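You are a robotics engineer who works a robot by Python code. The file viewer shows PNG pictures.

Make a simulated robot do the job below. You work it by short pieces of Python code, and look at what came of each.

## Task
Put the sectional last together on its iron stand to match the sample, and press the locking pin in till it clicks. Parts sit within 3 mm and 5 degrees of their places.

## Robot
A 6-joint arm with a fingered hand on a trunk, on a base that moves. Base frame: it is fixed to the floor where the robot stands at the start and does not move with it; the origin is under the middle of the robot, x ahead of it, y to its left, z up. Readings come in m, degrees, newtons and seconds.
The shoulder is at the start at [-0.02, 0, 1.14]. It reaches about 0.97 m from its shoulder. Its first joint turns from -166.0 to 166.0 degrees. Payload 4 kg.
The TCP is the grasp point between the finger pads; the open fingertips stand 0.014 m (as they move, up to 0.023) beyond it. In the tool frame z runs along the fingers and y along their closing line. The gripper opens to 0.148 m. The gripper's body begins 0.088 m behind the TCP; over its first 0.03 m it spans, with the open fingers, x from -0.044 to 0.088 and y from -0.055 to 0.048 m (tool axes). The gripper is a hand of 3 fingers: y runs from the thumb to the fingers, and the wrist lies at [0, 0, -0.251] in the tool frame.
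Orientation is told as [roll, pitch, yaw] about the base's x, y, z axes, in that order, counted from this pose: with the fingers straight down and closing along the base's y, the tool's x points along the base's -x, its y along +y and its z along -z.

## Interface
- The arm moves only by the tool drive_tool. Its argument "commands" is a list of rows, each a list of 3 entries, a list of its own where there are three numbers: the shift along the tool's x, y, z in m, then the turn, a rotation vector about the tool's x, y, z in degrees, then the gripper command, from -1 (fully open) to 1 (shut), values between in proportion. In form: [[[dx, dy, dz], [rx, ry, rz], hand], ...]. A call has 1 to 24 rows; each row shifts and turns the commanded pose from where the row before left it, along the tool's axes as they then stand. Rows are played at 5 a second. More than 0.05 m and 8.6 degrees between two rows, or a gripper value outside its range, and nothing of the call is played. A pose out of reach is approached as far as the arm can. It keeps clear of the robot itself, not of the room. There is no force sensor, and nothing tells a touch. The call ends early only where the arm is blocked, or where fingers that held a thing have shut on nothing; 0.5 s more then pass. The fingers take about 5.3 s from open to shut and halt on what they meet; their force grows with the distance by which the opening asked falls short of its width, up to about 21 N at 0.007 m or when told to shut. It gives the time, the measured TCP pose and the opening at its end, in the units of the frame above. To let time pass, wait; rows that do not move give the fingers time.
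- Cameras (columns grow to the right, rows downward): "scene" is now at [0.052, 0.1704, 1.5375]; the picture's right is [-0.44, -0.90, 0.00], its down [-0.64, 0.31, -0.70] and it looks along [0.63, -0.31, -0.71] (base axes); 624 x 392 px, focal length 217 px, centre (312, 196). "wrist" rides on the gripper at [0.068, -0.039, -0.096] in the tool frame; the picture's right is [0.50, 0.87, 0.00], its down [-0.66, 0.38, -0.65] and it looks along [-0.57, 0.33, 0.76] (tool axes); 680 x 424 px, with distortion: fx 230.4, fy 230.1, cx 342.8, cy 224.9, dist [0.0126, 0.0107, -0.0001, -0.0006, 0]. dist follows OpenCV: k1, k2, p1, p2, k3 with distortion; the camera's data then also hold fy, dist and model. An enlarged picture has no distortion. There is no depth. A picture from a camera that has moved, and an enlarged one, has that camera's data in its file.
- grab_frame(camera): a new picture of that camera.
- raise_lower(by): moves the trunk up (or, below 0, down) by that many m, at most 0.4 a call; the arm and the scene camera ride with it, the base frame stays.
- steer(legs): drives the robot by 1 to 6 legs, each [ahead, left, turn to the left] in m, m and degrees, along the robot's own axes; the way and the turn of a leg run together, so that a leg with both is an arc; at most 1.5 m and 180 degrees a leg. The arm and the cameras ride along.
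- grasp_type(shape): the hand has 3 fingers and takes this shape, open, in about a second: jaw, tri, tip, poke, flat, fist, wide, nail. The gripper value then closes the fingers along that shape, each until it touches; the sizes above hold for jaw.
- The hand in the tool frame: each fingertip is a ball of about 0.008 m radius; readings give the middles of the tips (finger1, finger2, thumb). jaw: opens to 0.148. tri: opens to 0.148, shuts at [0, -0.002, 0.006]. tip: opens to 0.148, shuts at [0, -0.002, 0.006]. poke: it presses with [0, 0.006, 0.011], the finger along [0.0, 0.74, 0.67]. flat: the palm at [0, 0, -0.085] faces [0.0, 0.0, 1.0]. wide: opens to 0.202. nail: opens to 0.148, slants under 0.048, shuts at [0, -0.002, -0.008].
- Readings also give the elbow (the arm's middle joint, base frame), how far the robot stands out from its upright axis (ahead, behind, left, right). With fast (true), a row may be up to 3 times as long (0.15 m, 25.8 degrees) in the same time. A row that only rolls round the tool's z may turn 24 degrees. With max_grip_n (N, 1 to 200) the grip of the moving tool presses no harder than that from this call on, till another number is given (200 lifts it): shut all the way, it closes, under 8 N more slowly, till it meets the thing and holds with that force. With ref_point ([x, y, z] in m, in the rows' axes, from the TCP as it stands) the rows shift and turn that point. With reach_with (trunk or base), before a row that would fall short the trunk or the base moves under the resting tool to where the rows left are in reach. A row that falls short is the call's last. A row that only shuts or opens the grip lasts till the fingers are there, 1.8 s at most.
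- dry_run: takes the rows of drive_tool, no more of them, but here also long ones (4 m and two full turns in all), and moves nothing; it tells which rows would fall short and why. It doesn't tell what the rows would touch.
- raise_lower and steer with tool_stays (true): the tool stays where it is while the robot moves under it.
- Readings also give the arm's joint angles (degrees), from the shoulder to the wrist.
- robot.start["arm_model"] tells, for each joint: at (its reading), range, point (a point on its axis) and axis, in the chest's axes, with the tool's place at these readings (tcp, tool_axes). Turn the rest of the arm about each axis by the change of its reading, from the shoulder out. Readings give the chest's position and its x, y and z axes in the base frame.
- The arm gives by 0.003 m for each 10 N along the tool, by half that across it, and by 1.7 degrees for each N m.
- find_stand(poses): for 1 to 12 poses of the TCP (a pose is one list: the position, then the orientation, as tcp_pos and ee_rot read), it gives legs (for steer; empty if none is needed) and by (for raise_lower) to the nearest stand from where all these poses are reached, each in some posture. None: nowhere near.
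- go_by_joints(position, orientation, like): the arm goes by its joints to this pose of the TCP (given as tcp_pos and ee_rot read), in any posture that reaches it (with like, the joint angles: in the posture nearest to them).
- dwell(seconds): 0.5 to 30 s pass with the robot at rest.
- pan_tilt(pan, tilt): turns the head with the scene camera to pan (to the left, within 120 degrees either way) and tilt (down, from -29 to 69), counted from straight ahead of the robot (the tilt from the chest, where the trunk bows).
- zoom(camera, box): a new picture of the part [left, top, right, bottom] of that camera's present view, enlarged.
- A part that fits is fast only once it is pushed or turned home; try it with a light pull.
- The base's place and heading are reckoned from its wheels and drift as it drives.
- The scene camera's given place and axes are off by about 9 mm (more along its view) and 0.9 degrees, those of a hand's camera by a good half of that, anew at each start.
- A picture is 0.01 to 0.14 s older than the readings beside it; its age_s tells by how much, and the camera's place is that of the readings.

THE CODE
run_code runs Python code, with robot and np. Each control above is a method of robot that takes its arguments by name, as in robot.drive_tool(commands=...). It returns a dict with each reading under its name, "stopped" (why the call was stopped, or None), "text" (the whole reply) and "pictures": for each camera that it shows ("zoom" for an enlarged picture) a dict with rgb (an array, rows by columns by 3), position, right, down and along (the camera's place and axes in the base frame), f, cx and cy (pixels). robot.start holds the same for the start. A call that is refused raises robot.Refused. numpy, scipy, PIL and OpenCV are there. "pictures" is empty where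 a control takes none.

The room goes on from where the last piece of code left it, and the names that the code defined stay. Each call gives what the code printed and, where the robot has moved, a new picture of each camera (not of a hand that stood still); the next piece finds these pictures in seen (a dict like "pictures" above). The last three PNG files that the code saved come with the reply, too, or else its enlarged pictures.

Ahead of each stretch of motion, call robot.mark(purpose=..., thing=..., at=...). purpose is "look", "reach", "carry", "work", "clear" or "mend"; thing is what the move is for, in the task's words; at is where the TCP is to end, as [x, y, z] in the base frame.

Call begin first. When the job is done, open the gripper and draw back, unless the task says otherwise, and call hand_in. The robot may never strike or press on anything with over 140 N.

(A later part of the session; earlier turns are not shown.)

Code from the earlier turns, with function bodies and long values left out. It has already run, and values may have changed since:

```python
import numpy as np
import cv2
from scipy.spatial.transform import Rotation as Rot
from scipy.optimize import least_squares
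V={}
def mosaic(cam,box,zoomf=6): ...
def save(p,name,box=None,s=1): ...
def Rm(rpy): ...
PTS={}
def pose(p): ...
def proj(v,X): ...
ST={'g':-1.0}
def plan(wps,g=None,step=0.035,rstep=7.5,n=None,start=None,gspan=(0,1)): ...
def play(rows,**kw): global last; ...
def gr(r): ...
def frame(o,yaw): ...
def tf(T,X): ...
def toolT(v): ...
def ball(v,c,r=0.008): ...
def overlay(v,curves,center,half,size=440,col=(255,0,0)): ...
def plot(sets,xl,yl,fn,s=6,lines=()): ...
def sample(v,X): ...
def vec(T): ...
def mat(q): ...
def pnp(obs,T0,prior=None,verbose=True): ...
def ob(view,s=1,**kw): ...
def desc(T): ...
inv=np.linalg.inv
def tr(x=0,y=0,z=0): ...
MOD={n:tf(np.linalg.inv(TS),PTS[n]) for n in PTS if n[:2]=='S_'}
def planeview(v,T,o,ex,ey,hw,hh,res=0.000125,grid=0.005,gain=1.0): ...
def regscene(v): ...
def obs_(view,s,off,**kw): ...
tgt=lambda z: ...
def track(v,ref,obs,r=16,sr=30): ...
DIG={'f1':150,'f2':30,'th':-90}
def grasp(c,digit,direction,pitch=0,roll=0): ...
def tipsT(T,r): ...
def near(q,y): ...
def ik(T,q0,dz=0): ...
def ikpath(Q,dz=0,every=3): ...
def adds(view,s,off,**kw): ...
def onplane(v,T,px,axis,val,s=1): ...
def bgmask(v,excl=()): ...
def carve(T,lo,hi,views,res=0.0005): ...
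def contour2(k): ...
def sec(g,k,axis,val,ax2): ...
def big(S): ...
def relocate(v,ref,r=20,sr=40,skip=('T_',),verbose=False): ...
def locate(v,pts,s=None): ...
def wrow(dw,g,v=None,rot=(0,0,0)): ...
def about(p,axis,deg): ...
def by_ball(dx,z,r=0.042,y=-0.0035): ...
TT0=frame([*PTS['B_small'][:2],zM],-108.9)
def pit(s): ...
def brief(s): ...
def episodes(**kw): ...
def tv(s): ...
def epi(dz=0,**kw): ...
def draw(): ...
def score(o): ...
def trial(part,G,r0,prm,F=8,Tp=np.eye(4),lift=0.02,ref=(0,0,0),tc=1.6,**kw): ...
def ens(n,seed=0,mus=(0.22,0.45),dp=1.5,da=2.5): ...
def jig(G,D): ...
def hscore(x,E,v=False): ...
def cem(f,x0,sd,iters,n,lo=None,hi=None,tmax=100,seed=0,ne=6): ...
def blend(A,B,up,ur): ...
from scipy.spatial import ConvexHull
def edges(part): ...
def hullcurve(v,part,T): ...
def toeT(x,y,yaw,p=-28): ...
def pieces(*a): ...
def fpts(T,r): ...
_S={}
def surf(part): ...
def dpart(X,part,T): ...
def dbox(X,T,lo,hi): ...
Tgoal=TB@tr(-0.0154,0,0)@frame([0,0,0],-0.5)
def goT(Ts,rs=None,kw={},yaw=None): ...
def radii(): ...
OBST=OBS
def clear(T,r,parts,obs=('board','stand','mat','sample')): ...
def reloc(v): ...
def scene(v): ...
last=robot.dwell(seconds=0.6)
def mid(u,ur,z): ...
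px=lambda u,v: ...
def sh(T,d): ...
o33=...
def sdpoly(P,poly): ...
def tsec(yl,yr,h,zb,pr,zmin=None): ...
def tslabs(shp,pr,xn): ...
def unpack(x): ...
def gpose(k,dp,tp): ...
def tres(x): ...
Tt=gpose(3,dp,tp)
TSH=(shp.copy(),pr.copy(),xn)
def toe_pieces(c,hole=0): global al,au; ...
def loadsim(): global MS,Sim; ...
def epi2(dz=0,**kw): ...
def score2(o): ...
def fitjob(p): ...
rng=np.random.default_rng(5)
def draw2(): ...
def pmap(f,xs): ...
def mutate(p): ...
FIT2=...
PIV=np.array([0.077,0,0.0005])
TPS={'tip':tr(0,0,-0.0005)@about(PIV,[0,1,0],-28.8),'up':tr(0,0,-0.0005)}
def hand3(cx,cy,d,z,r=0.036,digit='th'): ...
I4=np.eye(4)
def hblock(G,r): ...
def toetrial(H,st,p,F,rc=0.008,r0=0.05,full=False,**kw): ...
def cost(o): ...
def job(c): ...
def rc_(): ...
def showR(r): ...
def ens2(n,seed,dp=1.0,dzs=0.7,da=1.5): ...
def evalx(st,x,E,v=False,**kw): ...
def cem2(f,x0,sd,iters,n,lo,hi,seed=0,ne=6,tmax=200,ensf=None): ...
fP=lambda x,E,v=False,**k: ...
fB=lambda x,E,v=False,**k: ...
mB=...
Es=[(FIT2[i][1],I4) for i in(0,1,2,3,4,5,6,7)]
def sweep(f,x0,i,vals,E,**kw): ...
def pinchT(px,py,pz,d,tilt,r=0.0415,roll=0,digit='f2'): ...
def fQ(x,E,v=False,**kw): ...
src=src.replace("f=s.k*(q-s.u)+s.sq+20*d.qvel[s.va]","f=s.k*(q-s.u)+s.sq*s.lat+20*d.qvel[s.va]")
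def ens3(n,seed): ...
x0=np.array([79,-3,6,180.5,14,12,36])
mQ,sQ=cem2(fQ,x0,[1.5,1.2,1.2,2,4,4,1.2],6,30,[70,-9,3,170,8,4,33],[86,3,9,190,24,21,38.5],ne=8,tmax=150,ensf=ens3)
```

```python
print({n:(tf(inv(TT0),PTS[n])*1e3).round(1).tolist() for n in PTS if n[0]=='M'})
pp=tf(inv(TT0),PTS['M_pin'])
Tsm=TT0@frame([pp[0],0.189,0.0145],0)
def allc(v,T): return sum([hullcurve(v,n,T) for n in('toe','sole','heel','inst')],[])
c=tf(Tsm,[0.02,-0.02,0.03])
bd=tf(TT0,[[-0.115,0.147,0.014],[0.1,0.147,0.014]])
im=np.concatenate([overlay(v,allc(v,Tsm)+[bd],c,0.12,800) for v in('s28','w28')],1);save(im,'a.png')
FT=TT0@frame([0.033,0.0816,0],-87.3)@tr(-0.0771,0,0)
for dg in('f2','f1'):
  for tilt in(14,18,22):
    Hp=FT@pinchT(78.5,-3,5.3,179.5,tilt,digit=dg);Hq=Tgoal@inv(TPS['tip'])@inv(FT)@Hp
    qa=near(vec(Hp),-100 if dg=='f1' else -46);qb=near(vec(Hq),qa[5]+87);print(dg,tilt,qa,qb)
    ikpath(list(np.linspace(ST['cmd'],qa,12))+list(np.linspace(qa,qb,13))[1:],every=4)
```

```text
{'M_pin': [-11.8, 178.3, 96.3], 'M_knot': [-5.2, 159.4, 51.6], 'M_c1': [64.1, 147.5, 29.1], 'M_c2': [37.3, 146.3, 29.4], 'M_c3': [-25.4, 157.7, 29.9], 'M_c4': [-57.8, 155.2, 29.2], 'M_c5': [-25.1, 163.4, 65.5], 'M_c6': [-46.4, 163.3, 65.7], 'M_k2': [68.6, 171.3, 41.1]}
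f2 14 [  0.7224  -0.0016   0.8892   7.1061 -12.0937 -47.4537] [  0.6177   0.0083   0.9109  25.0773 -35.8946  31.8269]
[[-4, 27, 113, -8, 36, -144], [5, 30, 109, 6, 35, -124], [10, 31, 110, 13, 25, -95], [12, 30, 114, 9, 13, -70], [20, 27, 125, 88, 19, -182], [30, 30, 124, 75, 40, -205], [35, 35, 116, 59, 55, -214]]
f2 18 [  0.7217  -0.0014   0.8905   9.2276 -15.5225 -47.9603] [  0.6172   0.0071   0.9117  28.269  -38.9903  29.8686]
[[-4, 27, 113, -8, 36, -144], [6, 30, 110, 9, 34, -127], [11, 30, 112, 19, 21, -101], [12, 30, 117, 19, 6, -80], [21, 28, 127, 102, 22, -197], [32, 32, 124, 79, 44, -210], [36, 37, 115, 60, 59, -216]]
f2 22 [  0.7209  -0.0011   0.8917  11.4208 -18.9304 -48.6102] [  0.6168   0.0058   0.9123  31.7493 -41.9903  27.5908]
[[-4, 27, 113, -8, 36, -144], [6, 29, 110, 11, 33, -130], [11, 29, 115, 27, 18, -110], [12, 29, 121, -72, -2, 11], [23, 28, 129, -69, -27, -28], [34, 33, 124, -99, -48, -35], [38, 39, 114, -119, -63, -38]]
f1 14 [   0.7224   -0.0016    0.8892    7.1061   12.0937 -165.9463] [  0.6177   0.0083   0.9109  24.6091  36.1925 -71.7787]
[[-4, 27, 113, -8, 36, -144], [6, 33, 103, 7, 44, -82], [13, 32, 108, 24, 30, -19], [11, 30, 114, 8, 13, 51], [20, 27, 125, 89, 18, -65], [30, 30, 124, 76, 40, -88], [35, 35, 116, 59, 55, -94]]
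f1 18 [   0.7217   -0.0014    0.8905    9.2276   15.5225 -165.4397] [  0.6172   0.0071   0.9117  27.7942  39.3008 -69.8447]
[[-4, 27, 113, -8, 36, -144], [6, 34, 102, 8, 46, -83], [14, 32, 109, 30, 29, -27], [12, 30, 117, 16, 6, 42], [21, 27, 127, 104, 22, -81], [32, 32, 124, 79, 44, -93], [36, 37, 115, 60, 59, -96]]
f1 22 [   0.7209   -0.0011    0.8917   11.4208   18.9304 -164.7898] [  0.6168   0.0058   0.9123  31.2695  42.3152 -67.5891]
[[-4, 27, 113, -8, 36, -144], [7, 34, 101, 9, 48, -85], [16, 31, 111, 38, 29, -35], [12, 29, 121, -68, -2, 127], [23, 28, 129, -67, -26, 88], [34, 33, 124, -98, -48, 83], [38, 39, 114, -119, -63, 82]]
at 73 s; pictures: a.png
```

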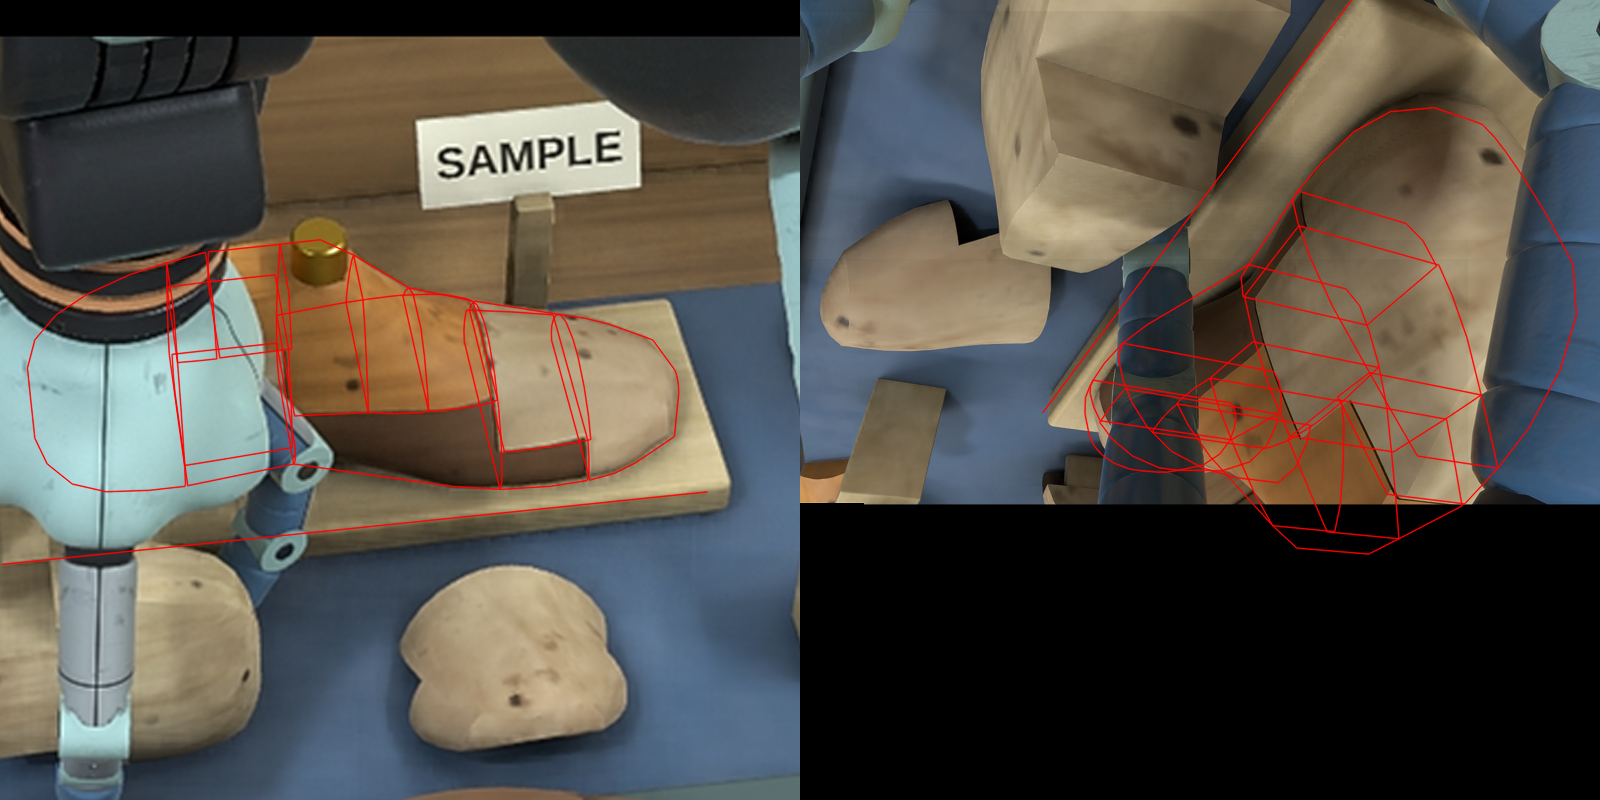

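```python
C0=mat(ST['cmd'])
robot.mark(purpose='work',thing='heel',at=[float(x) for x in C0[:3,3]-[0,0,0.0025]])
goT([sh(C0,[0,0,-0.0015]),sh(C0,[0,0,-0.0025])])
V['w34']=mosaic('wrist',[100,0,640,400],4)
o34=track('w34','w33',o33,r=14,sr=30)
oa=track('w34','w33',[('w33',n,proj('w33',PTS[n])) for n in('A_hole','A_pI','A_mL')],r=45,sr=30)
print(radii())
Tsm=TT0@frame([pp[0],0.1892,0.0145],-1.0)
OBST['sample']=lambda X:min(dpart(X,n,Tsm) for n in('toe','sole','heel','inst'))
OBST['board']=lambda X:dbox(X,TT0@frame([0,0.1453,0],-1.2),[-115,0,-5],[110,85,14])
OBST['pin']=lambda X:dbox(X,TT0,[116,78,0],[148,110,67])
def surf2(part,c):
    _S.pop(part,None);g=globals();old=g['pieces'];g['pieces']=lambda n,c_:old(n,c);surf(part);g['pieces']=old
surf2('toe',(2,0,1.0))
def edges(part): return [p*1e-3 for p in pieces(part,(2,0,1.0))]
q0=ST['cmd'].copy();qh=near(vec(FT@pinchT(84,-3,38,179.5,16,digit='f1')),-166)
wps=[q0+[0,0,0.045,0,0,-3],q0+[0.004,-0.006,0.075,0,-2,-30],np.r_[q0[:2]*0.35+qh[:2]*0.65,q0[2]+0.078,0,0,-70],np.r_[qh[:2],qh[2]+0.025,qh[3:5]*0.7,qh[5]+16],qh]
rows,Q=plan(wps,start=q0,rstep=8.2,step=0.02)
for q in Q[::2]: print(q.round(3),clear(mat(q),0.047,[('heel',Tgoal),('toe',Tt)],obs=('board','stand','sample','pin')))
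print(len(rows),max(np.linalg.norm(r[1]) for r in rows));ikpath(Q);
print(clear(FT@pinchT(84,-3,9.5,179.5,16,digit='f1'),0.047,[('toe',Tt)]),'\n',clear(FT@pinchT(78.5,-3,6,179.5,16,digit='f1'),0.0455,[('toe',Tt)]))
```

```text
{'stopped': None, 'clock': 73.3, 'tcp_pos': [0.6495, 0.1186, 0.9097], 'ee_rot': [0.2, 5.2, 65.6], 'opening': 0.0566, 'fingertips': [[0.0249, 0.0147, 0.0053], [-0.028, 0.0173, 0.005], [-0.0006, -0.0404, 0.0063]], 'joint angles': [-4.5, 27.9, 0.0, 111.9, -8.3, 36.5, -144.0], 'chest position': [0.1658, 0.0996, 1.1431]}
H_fR [-0.2 -2.2]; H_k5 [-4.  1.]; H_k6 [-1.  1.]; H_k8 [-0.9 -0.2]; H_k1 [-3.5 -1.8]; 
A_hole [1.9 1.7]; A_pI [ 5.8 -1.4]; A_mL [-1.3  1.2]; 
(array([28.9, 32.9, 40.4]), array([5.3, 5. , 6.3]))
[ 0.648  0.118  0.908  0.07   5.028 65.497] heel[10, 6, 4] toe[94, 134, 60] board 96 stand 2 sample 107 pin 166
[ 0.648  0.118  0.938  0.07   5.028 64.33 ] heel[14, 10, 8] toe[103, 138, 69] board 110 stand 32 sample 116 pin 165
[ 0.649  0.116  0.971  0.07   4.35  53.458] heel[33, 18, 19] toe[124, 146, 83] board 127 stand 66 sample 126 pin 159
[ 0.652  0.112  0.983  0.07   3.125 37.376] heel[38, 26, 29] toe[136, 143, 86] board 136 stand 78 sample 133 pin 147
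[ 0.656  0.106  0.984  0.066  2.395 21.268] heel[35, 25, 36] toe[138, 132, 82] board 138 stand 80 sample 139 pin 133
[0.661 0.096 0.985 0.056 1.724 5.156] heel[28, 30, 42] toe[135, 118, 79] board 135 stand 81 sample 136 pin 122
[  0.668   0.085   0.986   0.041   1.126 -10.959] heel[19, 43, 49] toe[128, 103, 77] board 121 stand 83 sample 115 pin 114
[  0.675   0.072   0.986   0.025   0.629 -27.077] heel[16, 59, 56] toe[119, 90, 77] board 110 stand 84 sample 97 pin 108
[  0.682   0.06    0.986   0.011   0.258 -43.199] heel[16, 74, 61] toe[109, 81, 78] board 102 stand 84 sample 84 pin 105
[  0.689   0.048   0.986   0.002   0.043 -59.323] heel[26, 87, 63] toe[99, 75, 79] board 97 stand 84 sample 77 pin 104
[  0.695   0.038   0.986   0.04    0.067 -75.448] heel[44, 99, 61] toe[93, 73, 78] board 94 stand 84 sample 78 pin 94
[  0.701   0.027   0.983   0.575   0.973 -91.536] heel[65, 109, 56] toe[86, 70, 74] board 90 stand 80 sample 77 pin 76
[   0.707    0.016    0.976    1.611    2.726 -107.532] heel[83, 117, 49] toe[78, 66, 65] board 84 stand 73 sample 72 pin 58
[   0.713    0.007    0.967    2.998    5.075 -123.424] heel[100, 121, 43] toe[71, 59, 53] board 75 stand 63 sample 52 pin 42
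[   0.716    0.001    0.956    4.599    7.784 -139.24 ] heel[113, 119, 37] toe[62, 49, 41] board 63 stand 51 sample 38 pin 30
[   0.717    0.       0.941    6.389   10.814 -154.973] heel[120, 111, 29] toe[49, 34, 28] board 51 stand 39 sample 29 pin 23
[   0.717    0.       0.923    8.159   13.81  -165.71 ] heel[122, 103, 25] toe[34, 17, 16] board 35 stand 29 sample 19 pin 29
32 8.303348862121794
[[-4, 28, 113, -8, 36, -144], [-4, 22, 111, -7, 43, -142], [-2, 20, 110, -3, 46, -123], [0, 20, 109, -1, 46, -102], [2, 21, 108, 1, 46, -81], [4, 22, 106, 1, 46, -60], [6, 23, 104, 1, 47, -38], [8, 24, 101, 2, 47, -16], [11, 26, 101, 5, 45, 3], [13, 26, 104, 9, 37, 23], [12, 26, 109, 6, 26, 49], [10, 27, 113, -2, 18, 69]]
toe[12, 3, 2] board 7 stand 14 mat 1 sample 9 
 toe[14, 0, 0] board 2 stand 18 mat -3 sample 4
at 73 s; pictures: scene, wrist, 766_zoom.png, 767_zoom.png, 768_zoom.png
```

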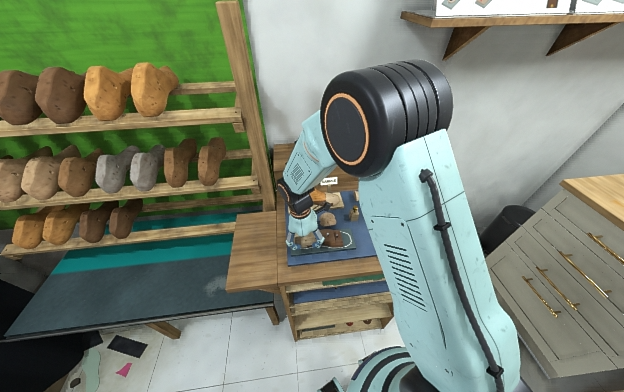

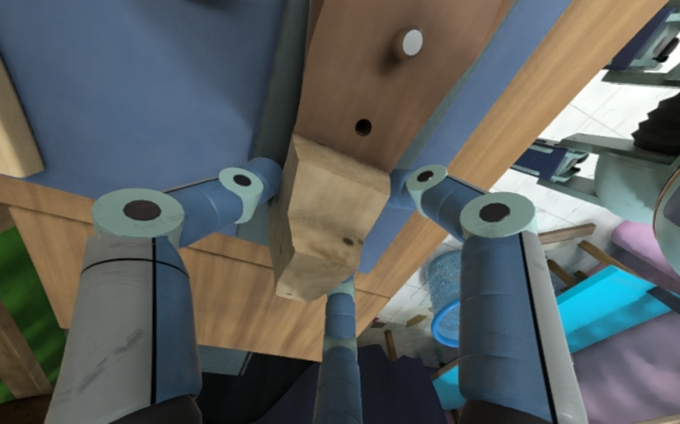

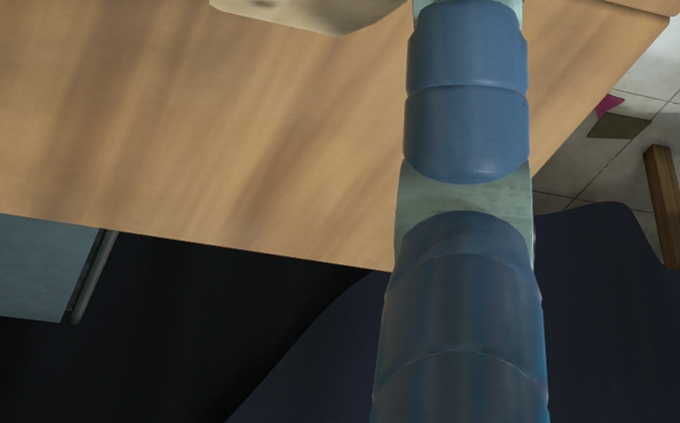

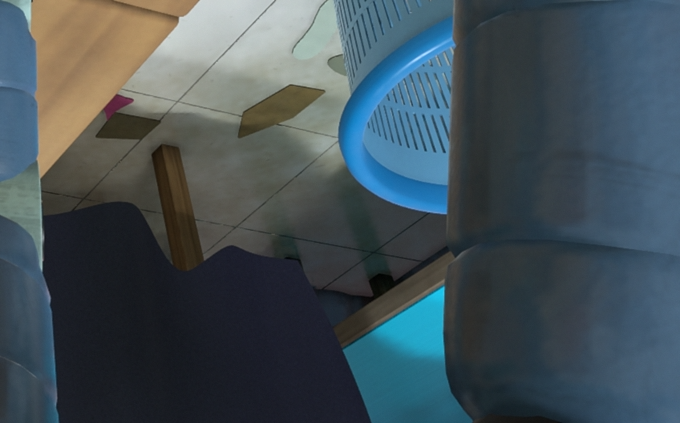

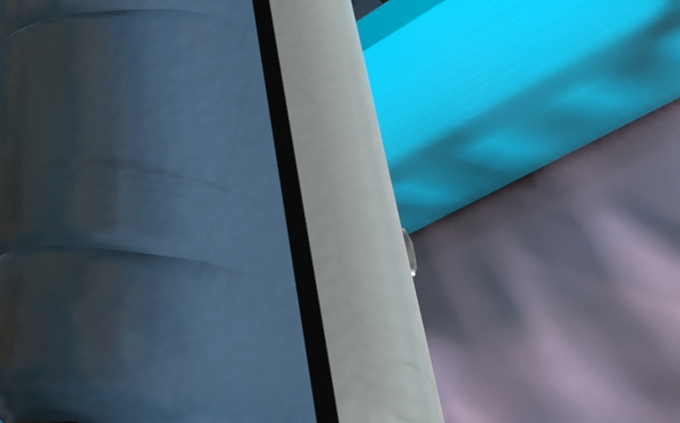

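```python
robot.mark(purpose='clear',thing='heel',at=[float(x) for x in Q[5,:3]])
g47=gr(0.047)
for r_ in rows: r_[2]=g47
play([[[0,0,0],[0,0,0],g47]]+rows[:5])
robot.mark(purpose='reach',thing='toe',at=[float(x) for x in (FT@pinchT(78.5,-3,5.5,179.5,16,digit='f1'))[:3,3]])
rows2,Q2=plan(wps[1:],start=Q[5],rstep=8.2,step=0.02,n=28) if np.linalg.norm(Q[5,3:]-wps[1][3:])>3 else (None,None)
print(max(np.linalg.norm(r[1]) for r in rows2))
play(rows[5:]);ST['cmd']=Q[-1].copy();ST['yaw']=Q[-1,5]
print(radii())
V['w35']=mosaic('wrist',[100,0,640,400],4);scene('s35');save(V['w35'],'a.png',None,0.6);save(V['s35'],'b.png',(60,140,560,560),2.6)
```

```text
{'stopped': None, 'clock': 75.5, 'tcp_pos': [0.6513, 0.1144, 0.9787], 'ee_rot': [0.0, 3.7, 45.2], 'opening': 0.0784, 'fingertips': [[0.0418, 0.0238, 0.006], [-0.0403, 0.0233, 0.0064], [0.0, -0.047, 0.0057]], 'joint angles': [-3.0, 20.4, 0.0, 109.8, -3.8, 45.8, -129.2], 'chest position': [0.166, 0.0996, 1.1431]}
8.150273905579706
{'stopped': None, 'clock': 81.8, 'tcp_pos': [0.7181, -0.0014, 0.9224], 'ee_rot': [8.2, 14.0, -165.8], 'opening': 0.0784, 'fingertips': [[0.0418, 0.0238, 0.006], [-0.0403, 0.0233, 0.0064], [0.0, -0.047, 0.0057]], 'joint angles': [10.4, 27.2, 0.0, 112.5, -2.0, 17.7, 68.7], 'chest position': [0.1661, 0.0996, 1.1431]}
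(array([48.1, 46.6, 47. ]), array([6. , 6.4, 5.7]))
['I_hole', 'I_knot', 'I_fL', 'I_fR', 'I_tR', 'P_top', 'mat_NL', 'box_NR', 'box_NL', 'O_cR', 'O_cL', 'O_k', 'Q_b', 'Q_i', 'A_hole', 'A_knot']
locate s35 16 [0.2 0.3 0.1 1.1 0.1 0.4 0.4 0.2 0.3 0.5 0.3 0.3 0.2 0.7 1.5 0.3] [-0.1  0.2 -0.1]
at 82 s; pictures: scene, wrist, a.png, b.png
```

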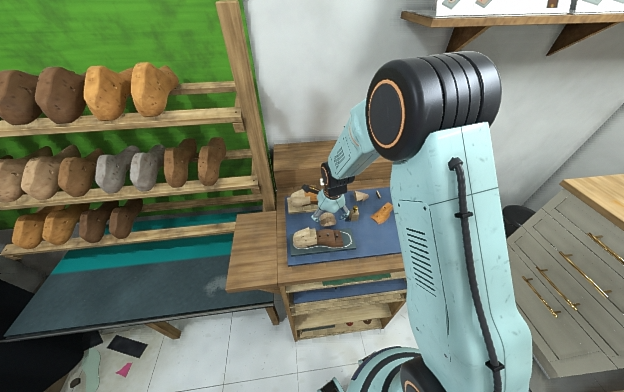

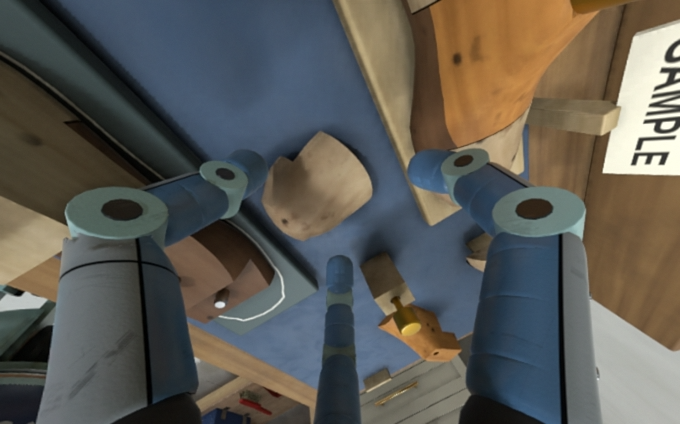

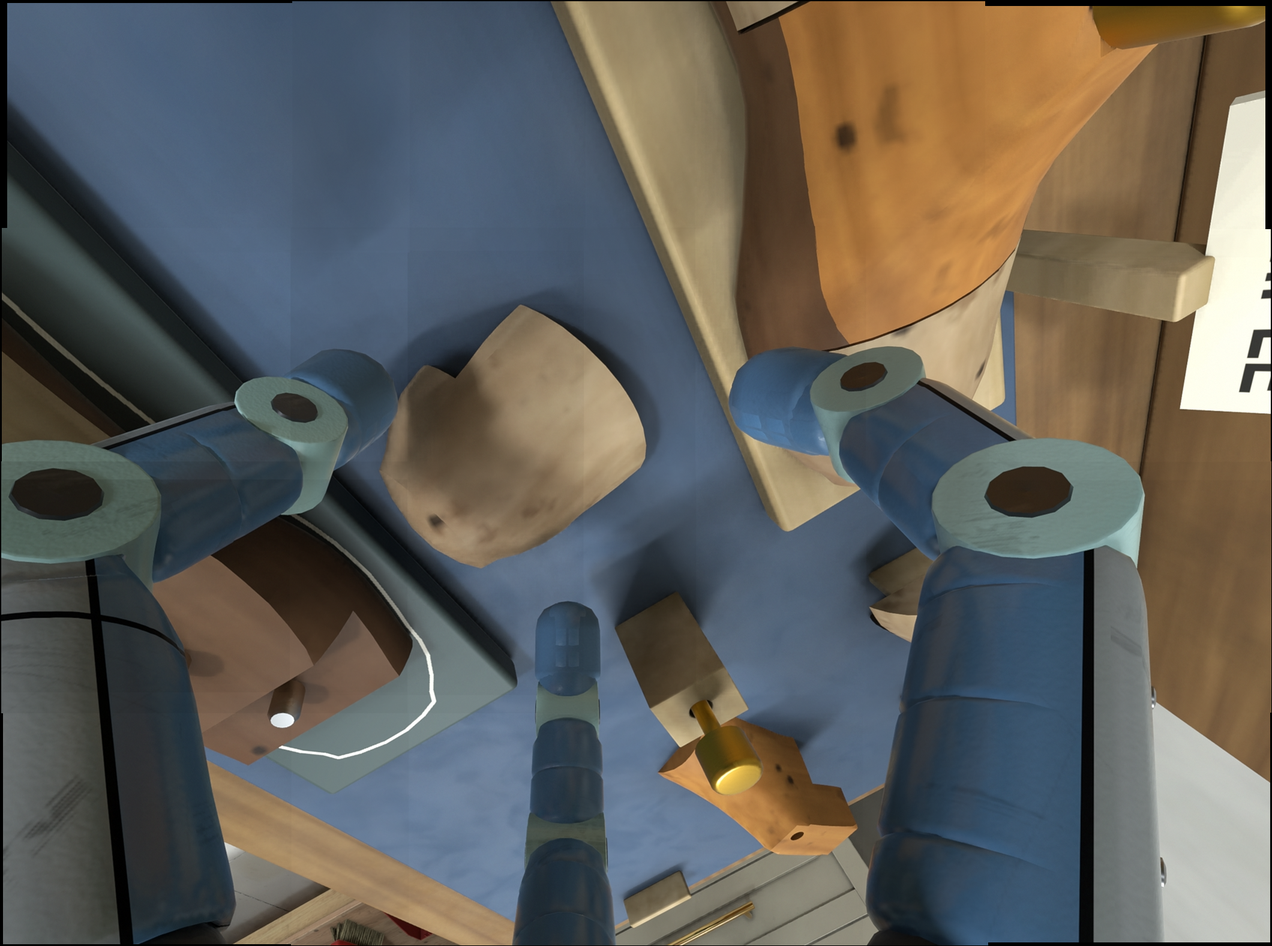

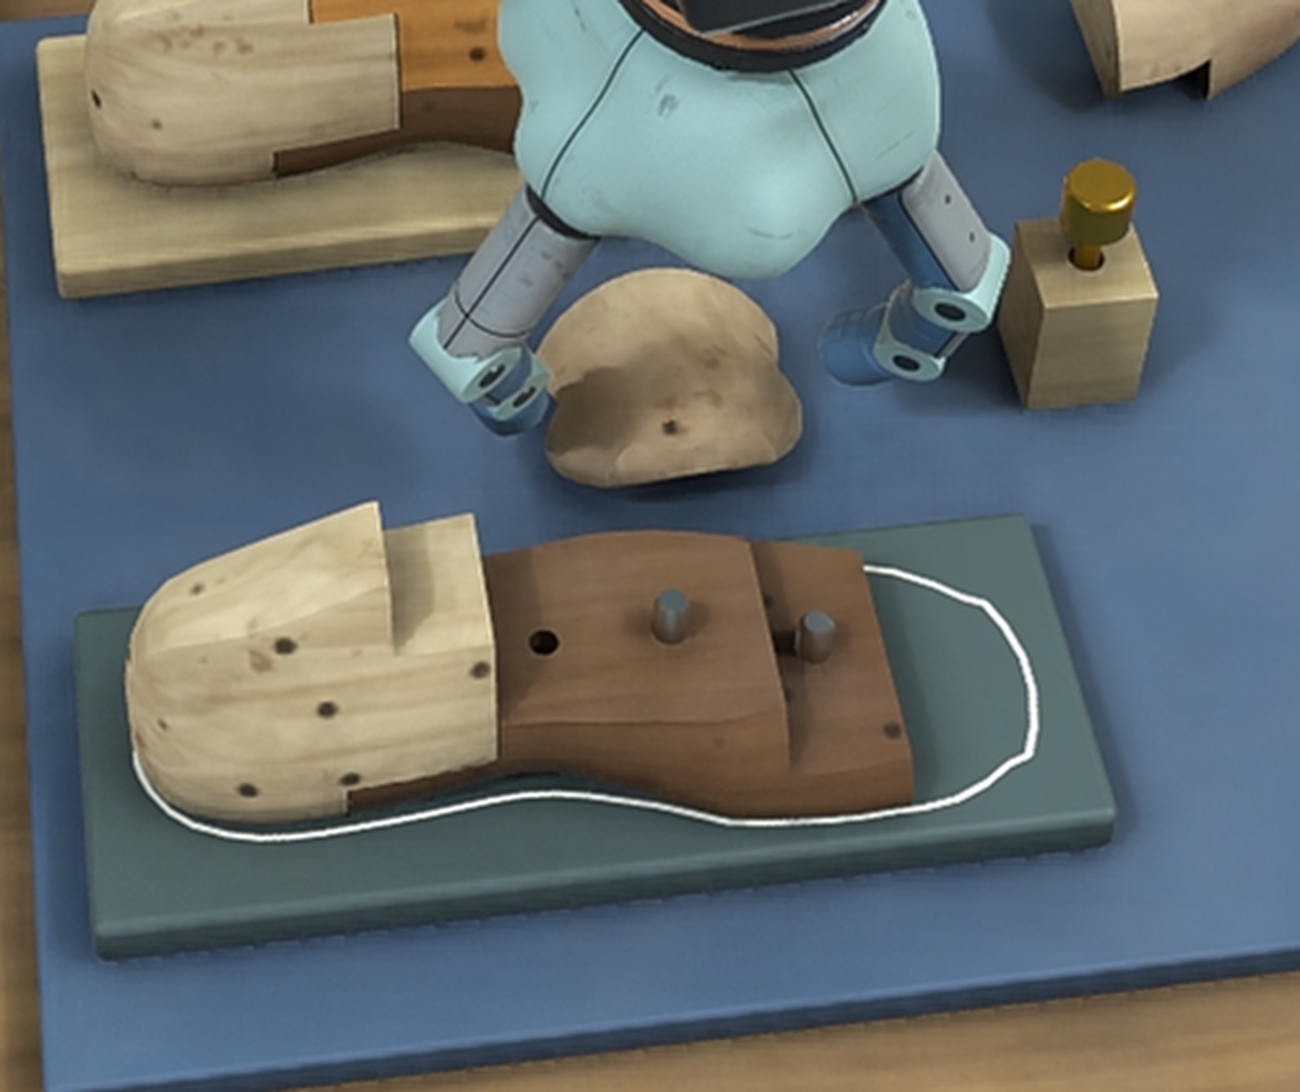

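```python
SLT=[s_*1e-3 for s_ in tslabs(*TSH)]
def silsd(v,T,P,SL):
    D=[]
    for s_ in SL:
        u=proj(v,tf(T,s_));D.append(sdpoly(P,u[cv2.convexHull(u.astype(np.float32),returnPoints=False)[:,0]]))
    return np.min(D,0)
def fingerpolys(v):
    if V[v]['cam']!='wrist': return []
    T=toolT(v);f=np.array(V[v]['read']['fingertips']);out=[];sp=rng.normal(size=(60,3));sp/=np.linalg.norm(sp,axis=1)[:,None]
    for P in fpts(T,np.hypot(f[:,0],f[:,1])):
        for a,b in((0,6),(6,12)):
            u=proj(v,np.r_[P[a]+sp*0.0098,P[b]+sp*0.0098]);out.append(u[ConvexHull(u).vertices])
    return out
def contour(v,T,SL,tol=2.5,c=[.08,0,.015],keep=()):
    rgb=cv2.GaussianBlur(V[v]['rgb'].astype(np.float32),(0,0),1.0);w=rgb[...,0]-rgb[...,2]
    sc=V[v]['f']/np.linalg.norm(pose(v)[1]-tf(T,c))*1e-3
    cs,_=cv2.findContours((w>(4 if v[0]=='w' else 8)).astype(np.uint8),cv2.RETR_LIST,cv2.CHAIN_APPROX_NONE);P=np.concatenate([c[:,0] for c in cs if len(c)>80]).astype(float)
    P=P[abs(silsd(v,T,P,SL))/sc<tol]
    gy,gx=np.gradient(cv2.GaussianBlur(w,(0,0),1.5));I=P.astype(int);n=-np.c_[gx[I[:,1],I[:,0]],gy[I[:,1],I[:,0]]];n/=np.linalg.norm(n,axis=1)[:,None]+1e-9
    ok=(silsd(v,T,P+n,SL)-silsd(v,T,P-n,SL))>1.7
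    for i,pl in enumerate(fingerpolys(v)):
        if i//2 not in keep: ok&=sdpoly(P,pl)>0
    P=(P+0.5*n)[ok];return P[::max(1,len(P)//150)],sc
def silfit(vs,T0,SL=None,prior=(3,1.0,3),c=np.array([.08,0,.015]),obs=(),tols=(3,1.2),keep=(1,)):
    SL=SL or SLT;T=T0;cw=tf(T0,c)
    def mk(x): return tr(*(x[:3]*1e-3))@about(cw,x[3:]/max(np.linalg.norm(x[3:]),1e-9),np.linalg.norm(x[3:]))@T0
    x=np.zeros(6)
    for tol in tols:
        C={v:contour(v,T,SL,tol,c,keep) for v in vs}
        def res(x):
            T=mk(x);return np.concatenate([silsd(v,T,P,SL)/sc/(0.6 if v[0]=='w' else 1.5) for v,(P,sc) in C.items()]+[(proj(v,tf(T,MOD[n]))-u)/C[v][1]/0.15 for v,n,u in obs]+[x/np.array(prior)[[0,0,0,1,1,2]]])
        s=least_squares(res,x,loss='soft_l1',jac=lambda x:(lambda f0:np.array([(res(x+0.01*e)-f0)/0.01 for e in np.eye(6)]).T)(res(x)));x=s.x;T=mk(x)
    print('silfit',x.round(2),{v:(len(P),round(float(np.median(abs(silsd(v,T,P,SL)/sc))),2)) for v,(P,sc) in C.items()});return T
def silcurves(v,T,SL):
    cs=[]
    for s_ in SL:
        X=tf(T,s_);h=ConvexHull(proj(v,X)).vertices;cs.append(X[np.r_[h,h[0]]])
    return cs
T35=silfit(['w35'],Tt,prior=(1.5,0.5,3));Hn=toolT('w35')
print('hand in FT (via toe)',desc(inv(FT)@Tt@inv(T35)@Hn),'cmd',desc(inv(FT)@mat(ST['cmd'])))
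print('tips in FT',(tipsT(inv(FT)@Tt@inv(T35)@Hn,0.047)*1e3).round(1),(tipsT(inv(FT)@mat(ST['cmd']),0.047)*1e3).round(1))
save(overlay('w35',silcurves('w35',T35,SLT)+[ball('w35',p) for p in tipsT(Hn,0.047)],tf(T35,[.08,0,.03]),0.07,1100),'a.png')
```

```text
silfit [-0.67  0.43  0.39  0.37 -0.24 -0.22] {'w35': (151, 0.12)}
hand in FT (via toe) (array([64.04, -3.7 , 49.9 ]), array([ 171.56,  -13.59, -149.37])) cmd (array([65.57, -2.84, 49.01]), array([ 171.84,  -13.81, -149.51]))
tips in FT [[ 17.2  -3.4  57. ]
 [ 85.3  36.9  37.9]
 [ 84.7 -44.5  37.4]] [[ 18.7  -2.4  56.2]
 [ 86.9  37.7  36.8]
 [ 86.2 -43.7  36.8]]
at 82 s; pictures: a.png
```

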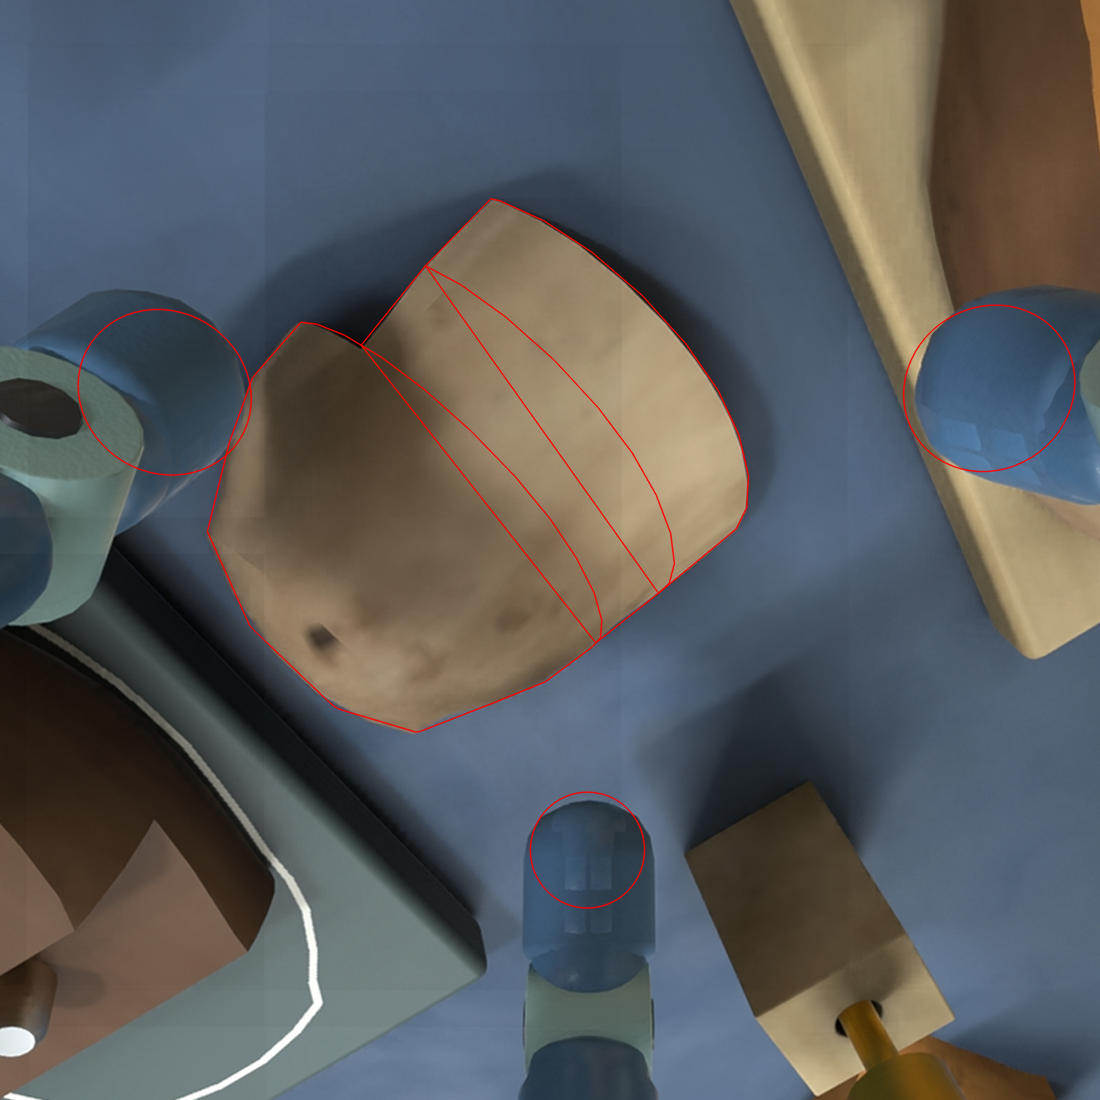

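```python
ERR=(inv(FT)@Tt@inv(T35)@Hn)[:3,3]-(inv(FT)@mat(ST['cmd']))[:3,3]
def PT(px,pz,py=-3.0,d=179.3): return FT@tr(*-ERR)@pinchT(px,py,pz,d,16,digit='f1')
goT([PT(84,34),PT(84,26),PT(84,18),PT(83.5,12.5),PT(82,9.5)])
V['w36']=mosaic('wrist',[100,0,640,400],4);scene('s36')
T36=silfit(['w36'],Tt,prior=(1.5,0.5,3));Hn=toolT('w36')
print('hand in FT (via toe)',desc(inv(FT)@Tt@inv(T36)@Hn),'cmd',desc(inv(FT)@mat(ST['cmd'])))
print('tips in FT',(tipsT(inv(FT)@Tt@inv(T36)@Hn,0.0415)*1e3).round(1),'in toe',(tipsT(inv(T36)@Hn,0.0415)*1e3).round(1))
save(overlay('w36',silcurves('w36',T36,SLT)+[ball('w36',p) for p in tipsT(Hn,0.047)],tf(T36,[.08,0,.02]),0.07,1000),'a.png')
save(overlay('s36',silcurves('s36',Tt,SLT)+[ball('s36',p) for p in tipsT(Tt@inv(T36)@Hn,0.047)],tf(T36,[.08,0,.02]),0.07,900),'b.png')
```

```text
{'stopped': None, 'clock': 83.0, 'tcp_pos': [0.7184, -0.0015, 0.8933], 'ee_rot': [8.2, 13.9, -165.7], 'opening': 0.0785, 'fingertips': [[0.0418, 0.0238, 0.006], [-0.0403, 0.0233, 0.0064], [0.0, -0.047, 0.0057]], 'joint angles': [10.4, 30.7, 0.0, 112.6, -2.6, 14.2, 69.3], 'chest position': [0.166, 0.0997, 1.1431]}
['I_hole', 'I_knot', 'I_fL', 'I_fR', 'P_top', 'mat_NL', 'box_NR', 'O_cR', 'O_cL', 'O_k', 'Q_b', 'Q_i', 'A_hole', 'A_knot']
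locate s36 14 [0.2 0.3 0.1 1.3 0.5 0.4 0.2 0.6 0.4 0.6 0.4 0.7 1.5 0.2] [-0.1  0.2 -0.1]
silfit [ 0.94 -0.14 -0.79  0.5   0.01 -0.06] {'w36': (166, 0.14)}
hand in FT (via toe) (array([64.94, -3.16, 21.6 ]), array([ 171.26,  -13.81, -149.33])) cmd (array([65.11, -1.91, 19.62]), array([ 171.84,  -13.81, -149.71]))
tips in FT [[ 23.4  -2.9  27.5]
 [ 83.5  32.7  10.3]
 [ 82.9 -39.1   9.7]] in toe [[ 44.1  -2.9  50.8]
 [ 87.6  32.7   6.1]
 [ 86.6 -39.1   5.6]]
at 83 s; pictures: scene, wrist, a.png, b.png
```

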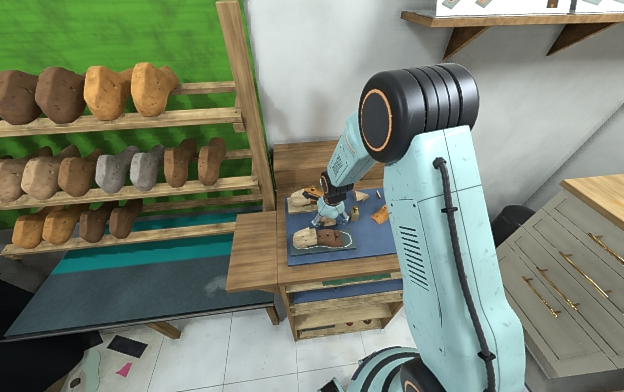

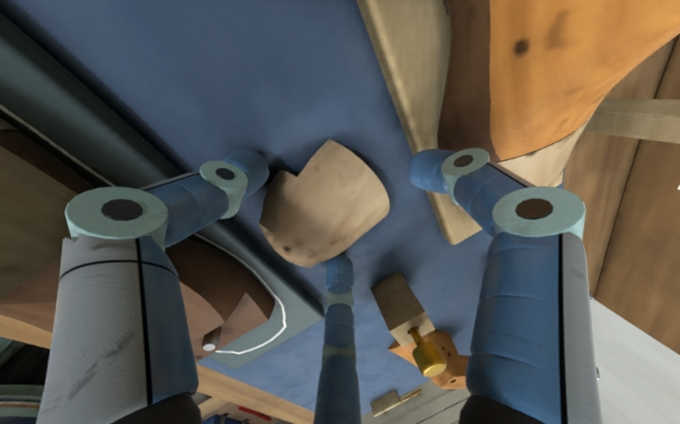

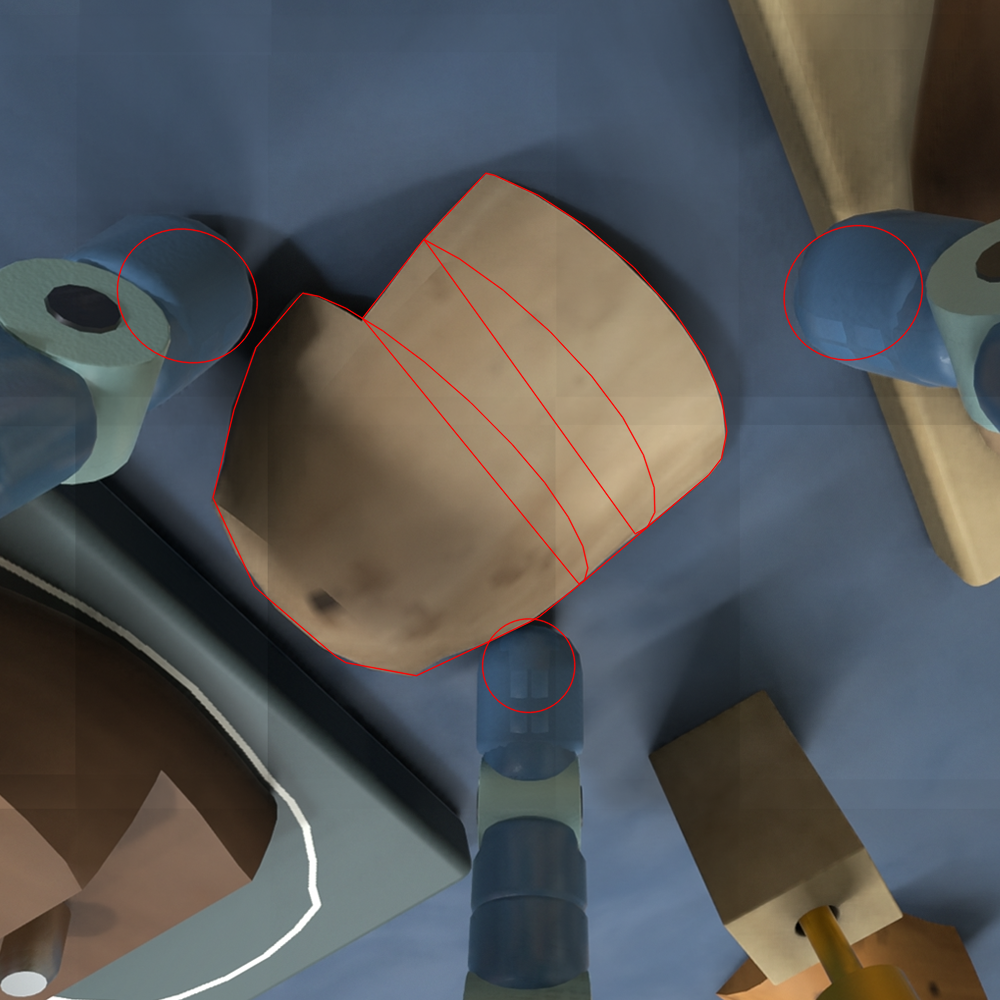

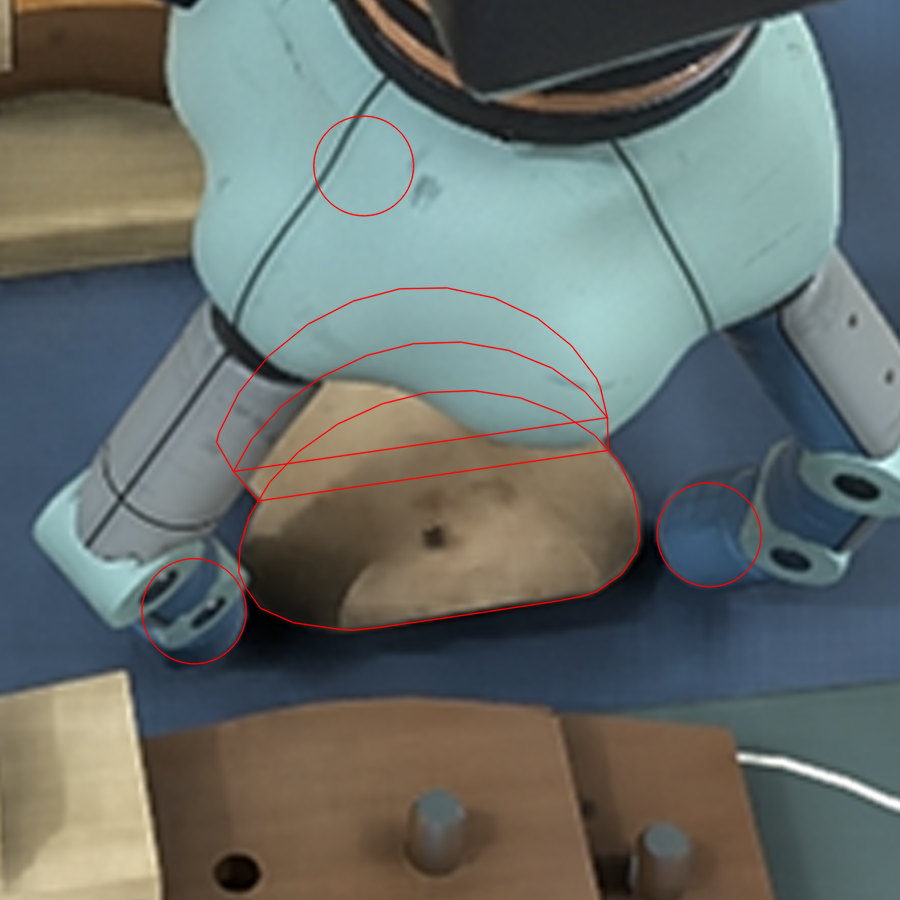

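```python
C0=mat(ST['cmd']);d_=FT[:3,:3]@[-0.0046,0.0002,-0.0037]
goT([sh(C0,d_*[0.8,0.8,0.3]),sh(C0,d_),sh(C0,d_),sh(C0,d_),sh(C0,d_)],[0.047,0.047,0.0365,0.0365,0.0365],kw=dict(max_grip_n=12))
def look_toe(v,T0,prior=(3,6,4)):
    V[v]=mosaic('wrist',[100,0,640,400],4);T=silfit([v],T0,prior=prior,tols=(4,2,1));Hn=toolT(v);G=inv(T)@Hn
    print(radii(),'toe in FT',(tf(inv(FT)@T,PIV)*1e3).round(1),desc(inv(FT)@T)[1],'tips in toe',(tf(G,last['fingertips'])*1e3).round(1).tolist(),'G',desc(G))
    save(overlay(v,silcurves(v,T,SLT)+[ball(v,p) for p in tf(Hn,last['fingertips'])],tf(T,[.08,0,.02]),0.07,1000),'a.png');return T,G
T37,G37=look_toe('w37',T36)
```

```text
{'stopped': None, 'clock': 84.9, 'tcp_pos': [0.7235, -0.0028, 0.8928], 'ee_rot': [8.1, 13.9, -166.0], 'opening': 0.0607, 'fingertips': [[0.027, 0.0154, 0.0053], [-0.0334, 0.0219, 0.0064], [0.0001, -0.039, 0.0062]], 'joint angles': [10.4, 31.4, 0.0, 111.4, -2.5, 14.8, 69.4], 'chest position': [0.1649, 0.0991, 1.1441]}
silfit [ 4.89 -2.52  1.66  0.5  -1.89  5.53] {'w37': (152, 0.14)}
(array([31.1, 39.9, 39. ]), array([5.3, 6.4, 6.2])) toe in FT [70.4  0.9  1.1] [ -1.89 -28.43   6.41] tips in toe [[50.8, 0.5, 40.5], [88.6, 31.4, 4.4], [82.2, -37.8, 5.3]] G (array([76.52, -2.66, 22.51]), array([ 155.24,  -38.3 , -148.15]))
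at 85 s; pictures: scene, wrist, a.png
```

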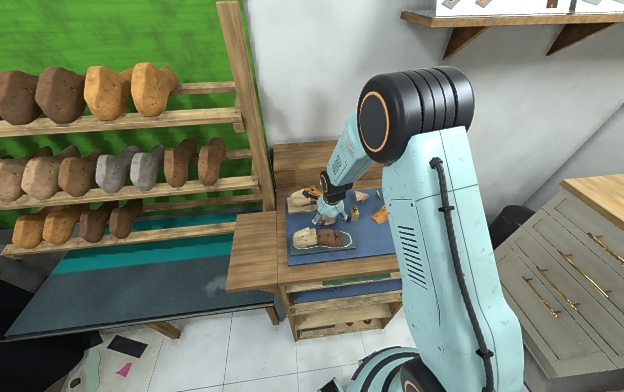

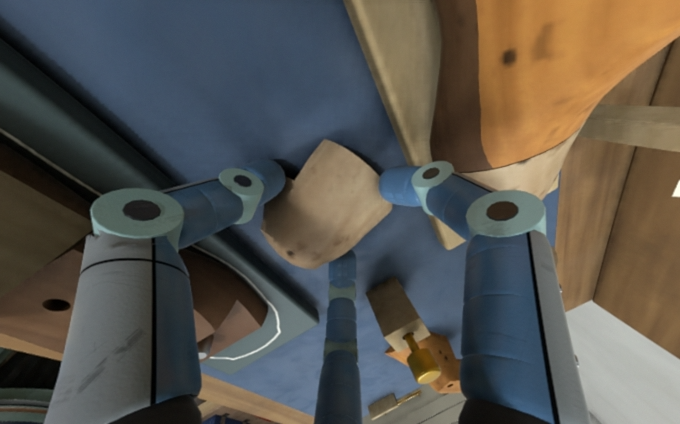

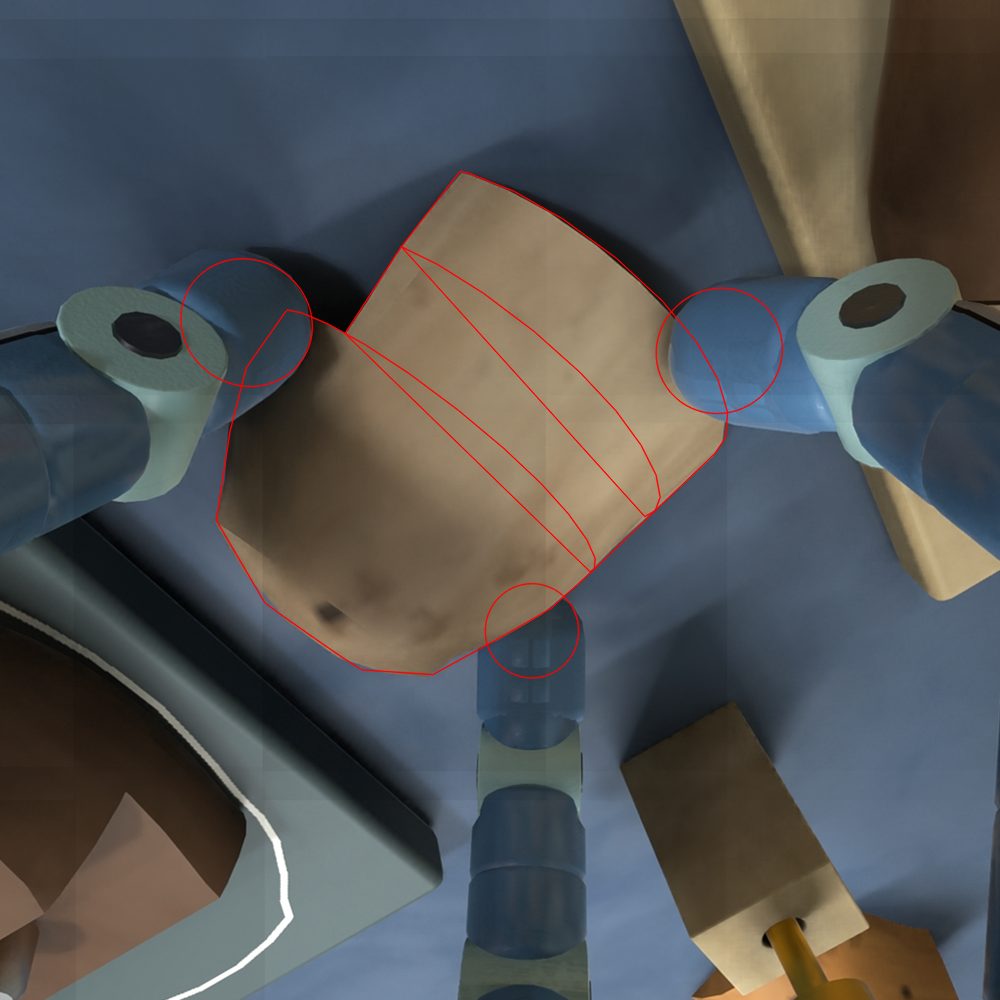

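```python
C0=mat(ST['cmd'])
robot.mark(purpose='carry',thing='toe',at=[float(x) for x in (Tgoal@G37)[:3,3]])
goT([sh(C0,[0,0,z]) for z in(0.002,0.005,0.008)])
T38,G38=look_toe('w38',tr(0,0,0.004)@T37)
scene('s38');save(overlay('s38',silcurves('s38',T38,SLT),tf(T38,[.08,0,.02]),0.07,800),'b.png')
```

```text
{'stopped': None, 'clock': 86.0, 'tcp_pos': [0.7212, -0.0032, 0.897], 'ee_rot': [8.2, 14.0, -166.1], 'opening': 0.0568, 'fingertips': [[0.025, 0.0148, 0.0044], [-0.0332, 0.0185, 0.0063], [-0.0002, -0.0356, 0.0049]], 'joint angles': [10.4, 30.7, 0.0, 111.6, -2.8, 15.2, 69.7], 'chest position': [0.1653, 0.099, 1.1441]}
silfit [ 1.44 -1.22 -4.96  0.03  1.09 -3.12] {'w38': (162, 0.14)}
(array([29.1, 38. , 35.6]), array([4.4, 6.3, 4.9])) toe in FT [68.9  1.5  0.2] [ -1.68 -29.51   3.19] tips in toe [[57.5, -1.1, 43.6], [92.0, 29.0, 7.4], [88.1, -34.2, 9.8]] G (array([80.88, -2.93, 25.92]), array([ 153.29,  -38.39, -144.16]))
['I_hole', 'I_knot', 'I_fL', 'I_fR', 'P_top', 'mat_NL', 'box_NR', 'O_cR', 'O_cL', 'O_k', 'Q_b', 'Q_i', 'A_hole', 'A_pT', 'A_knot']
locate s38 15 [0.3 0.6 0.5 1.1 0.7 0.5 0.4 0.2 0.5 1.1 0.8 0.4 1.5 1.3 0.3] [-0.1  0.4  0. ]
at 86 s; pictures: scene, wrist, a.png, b.png
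```

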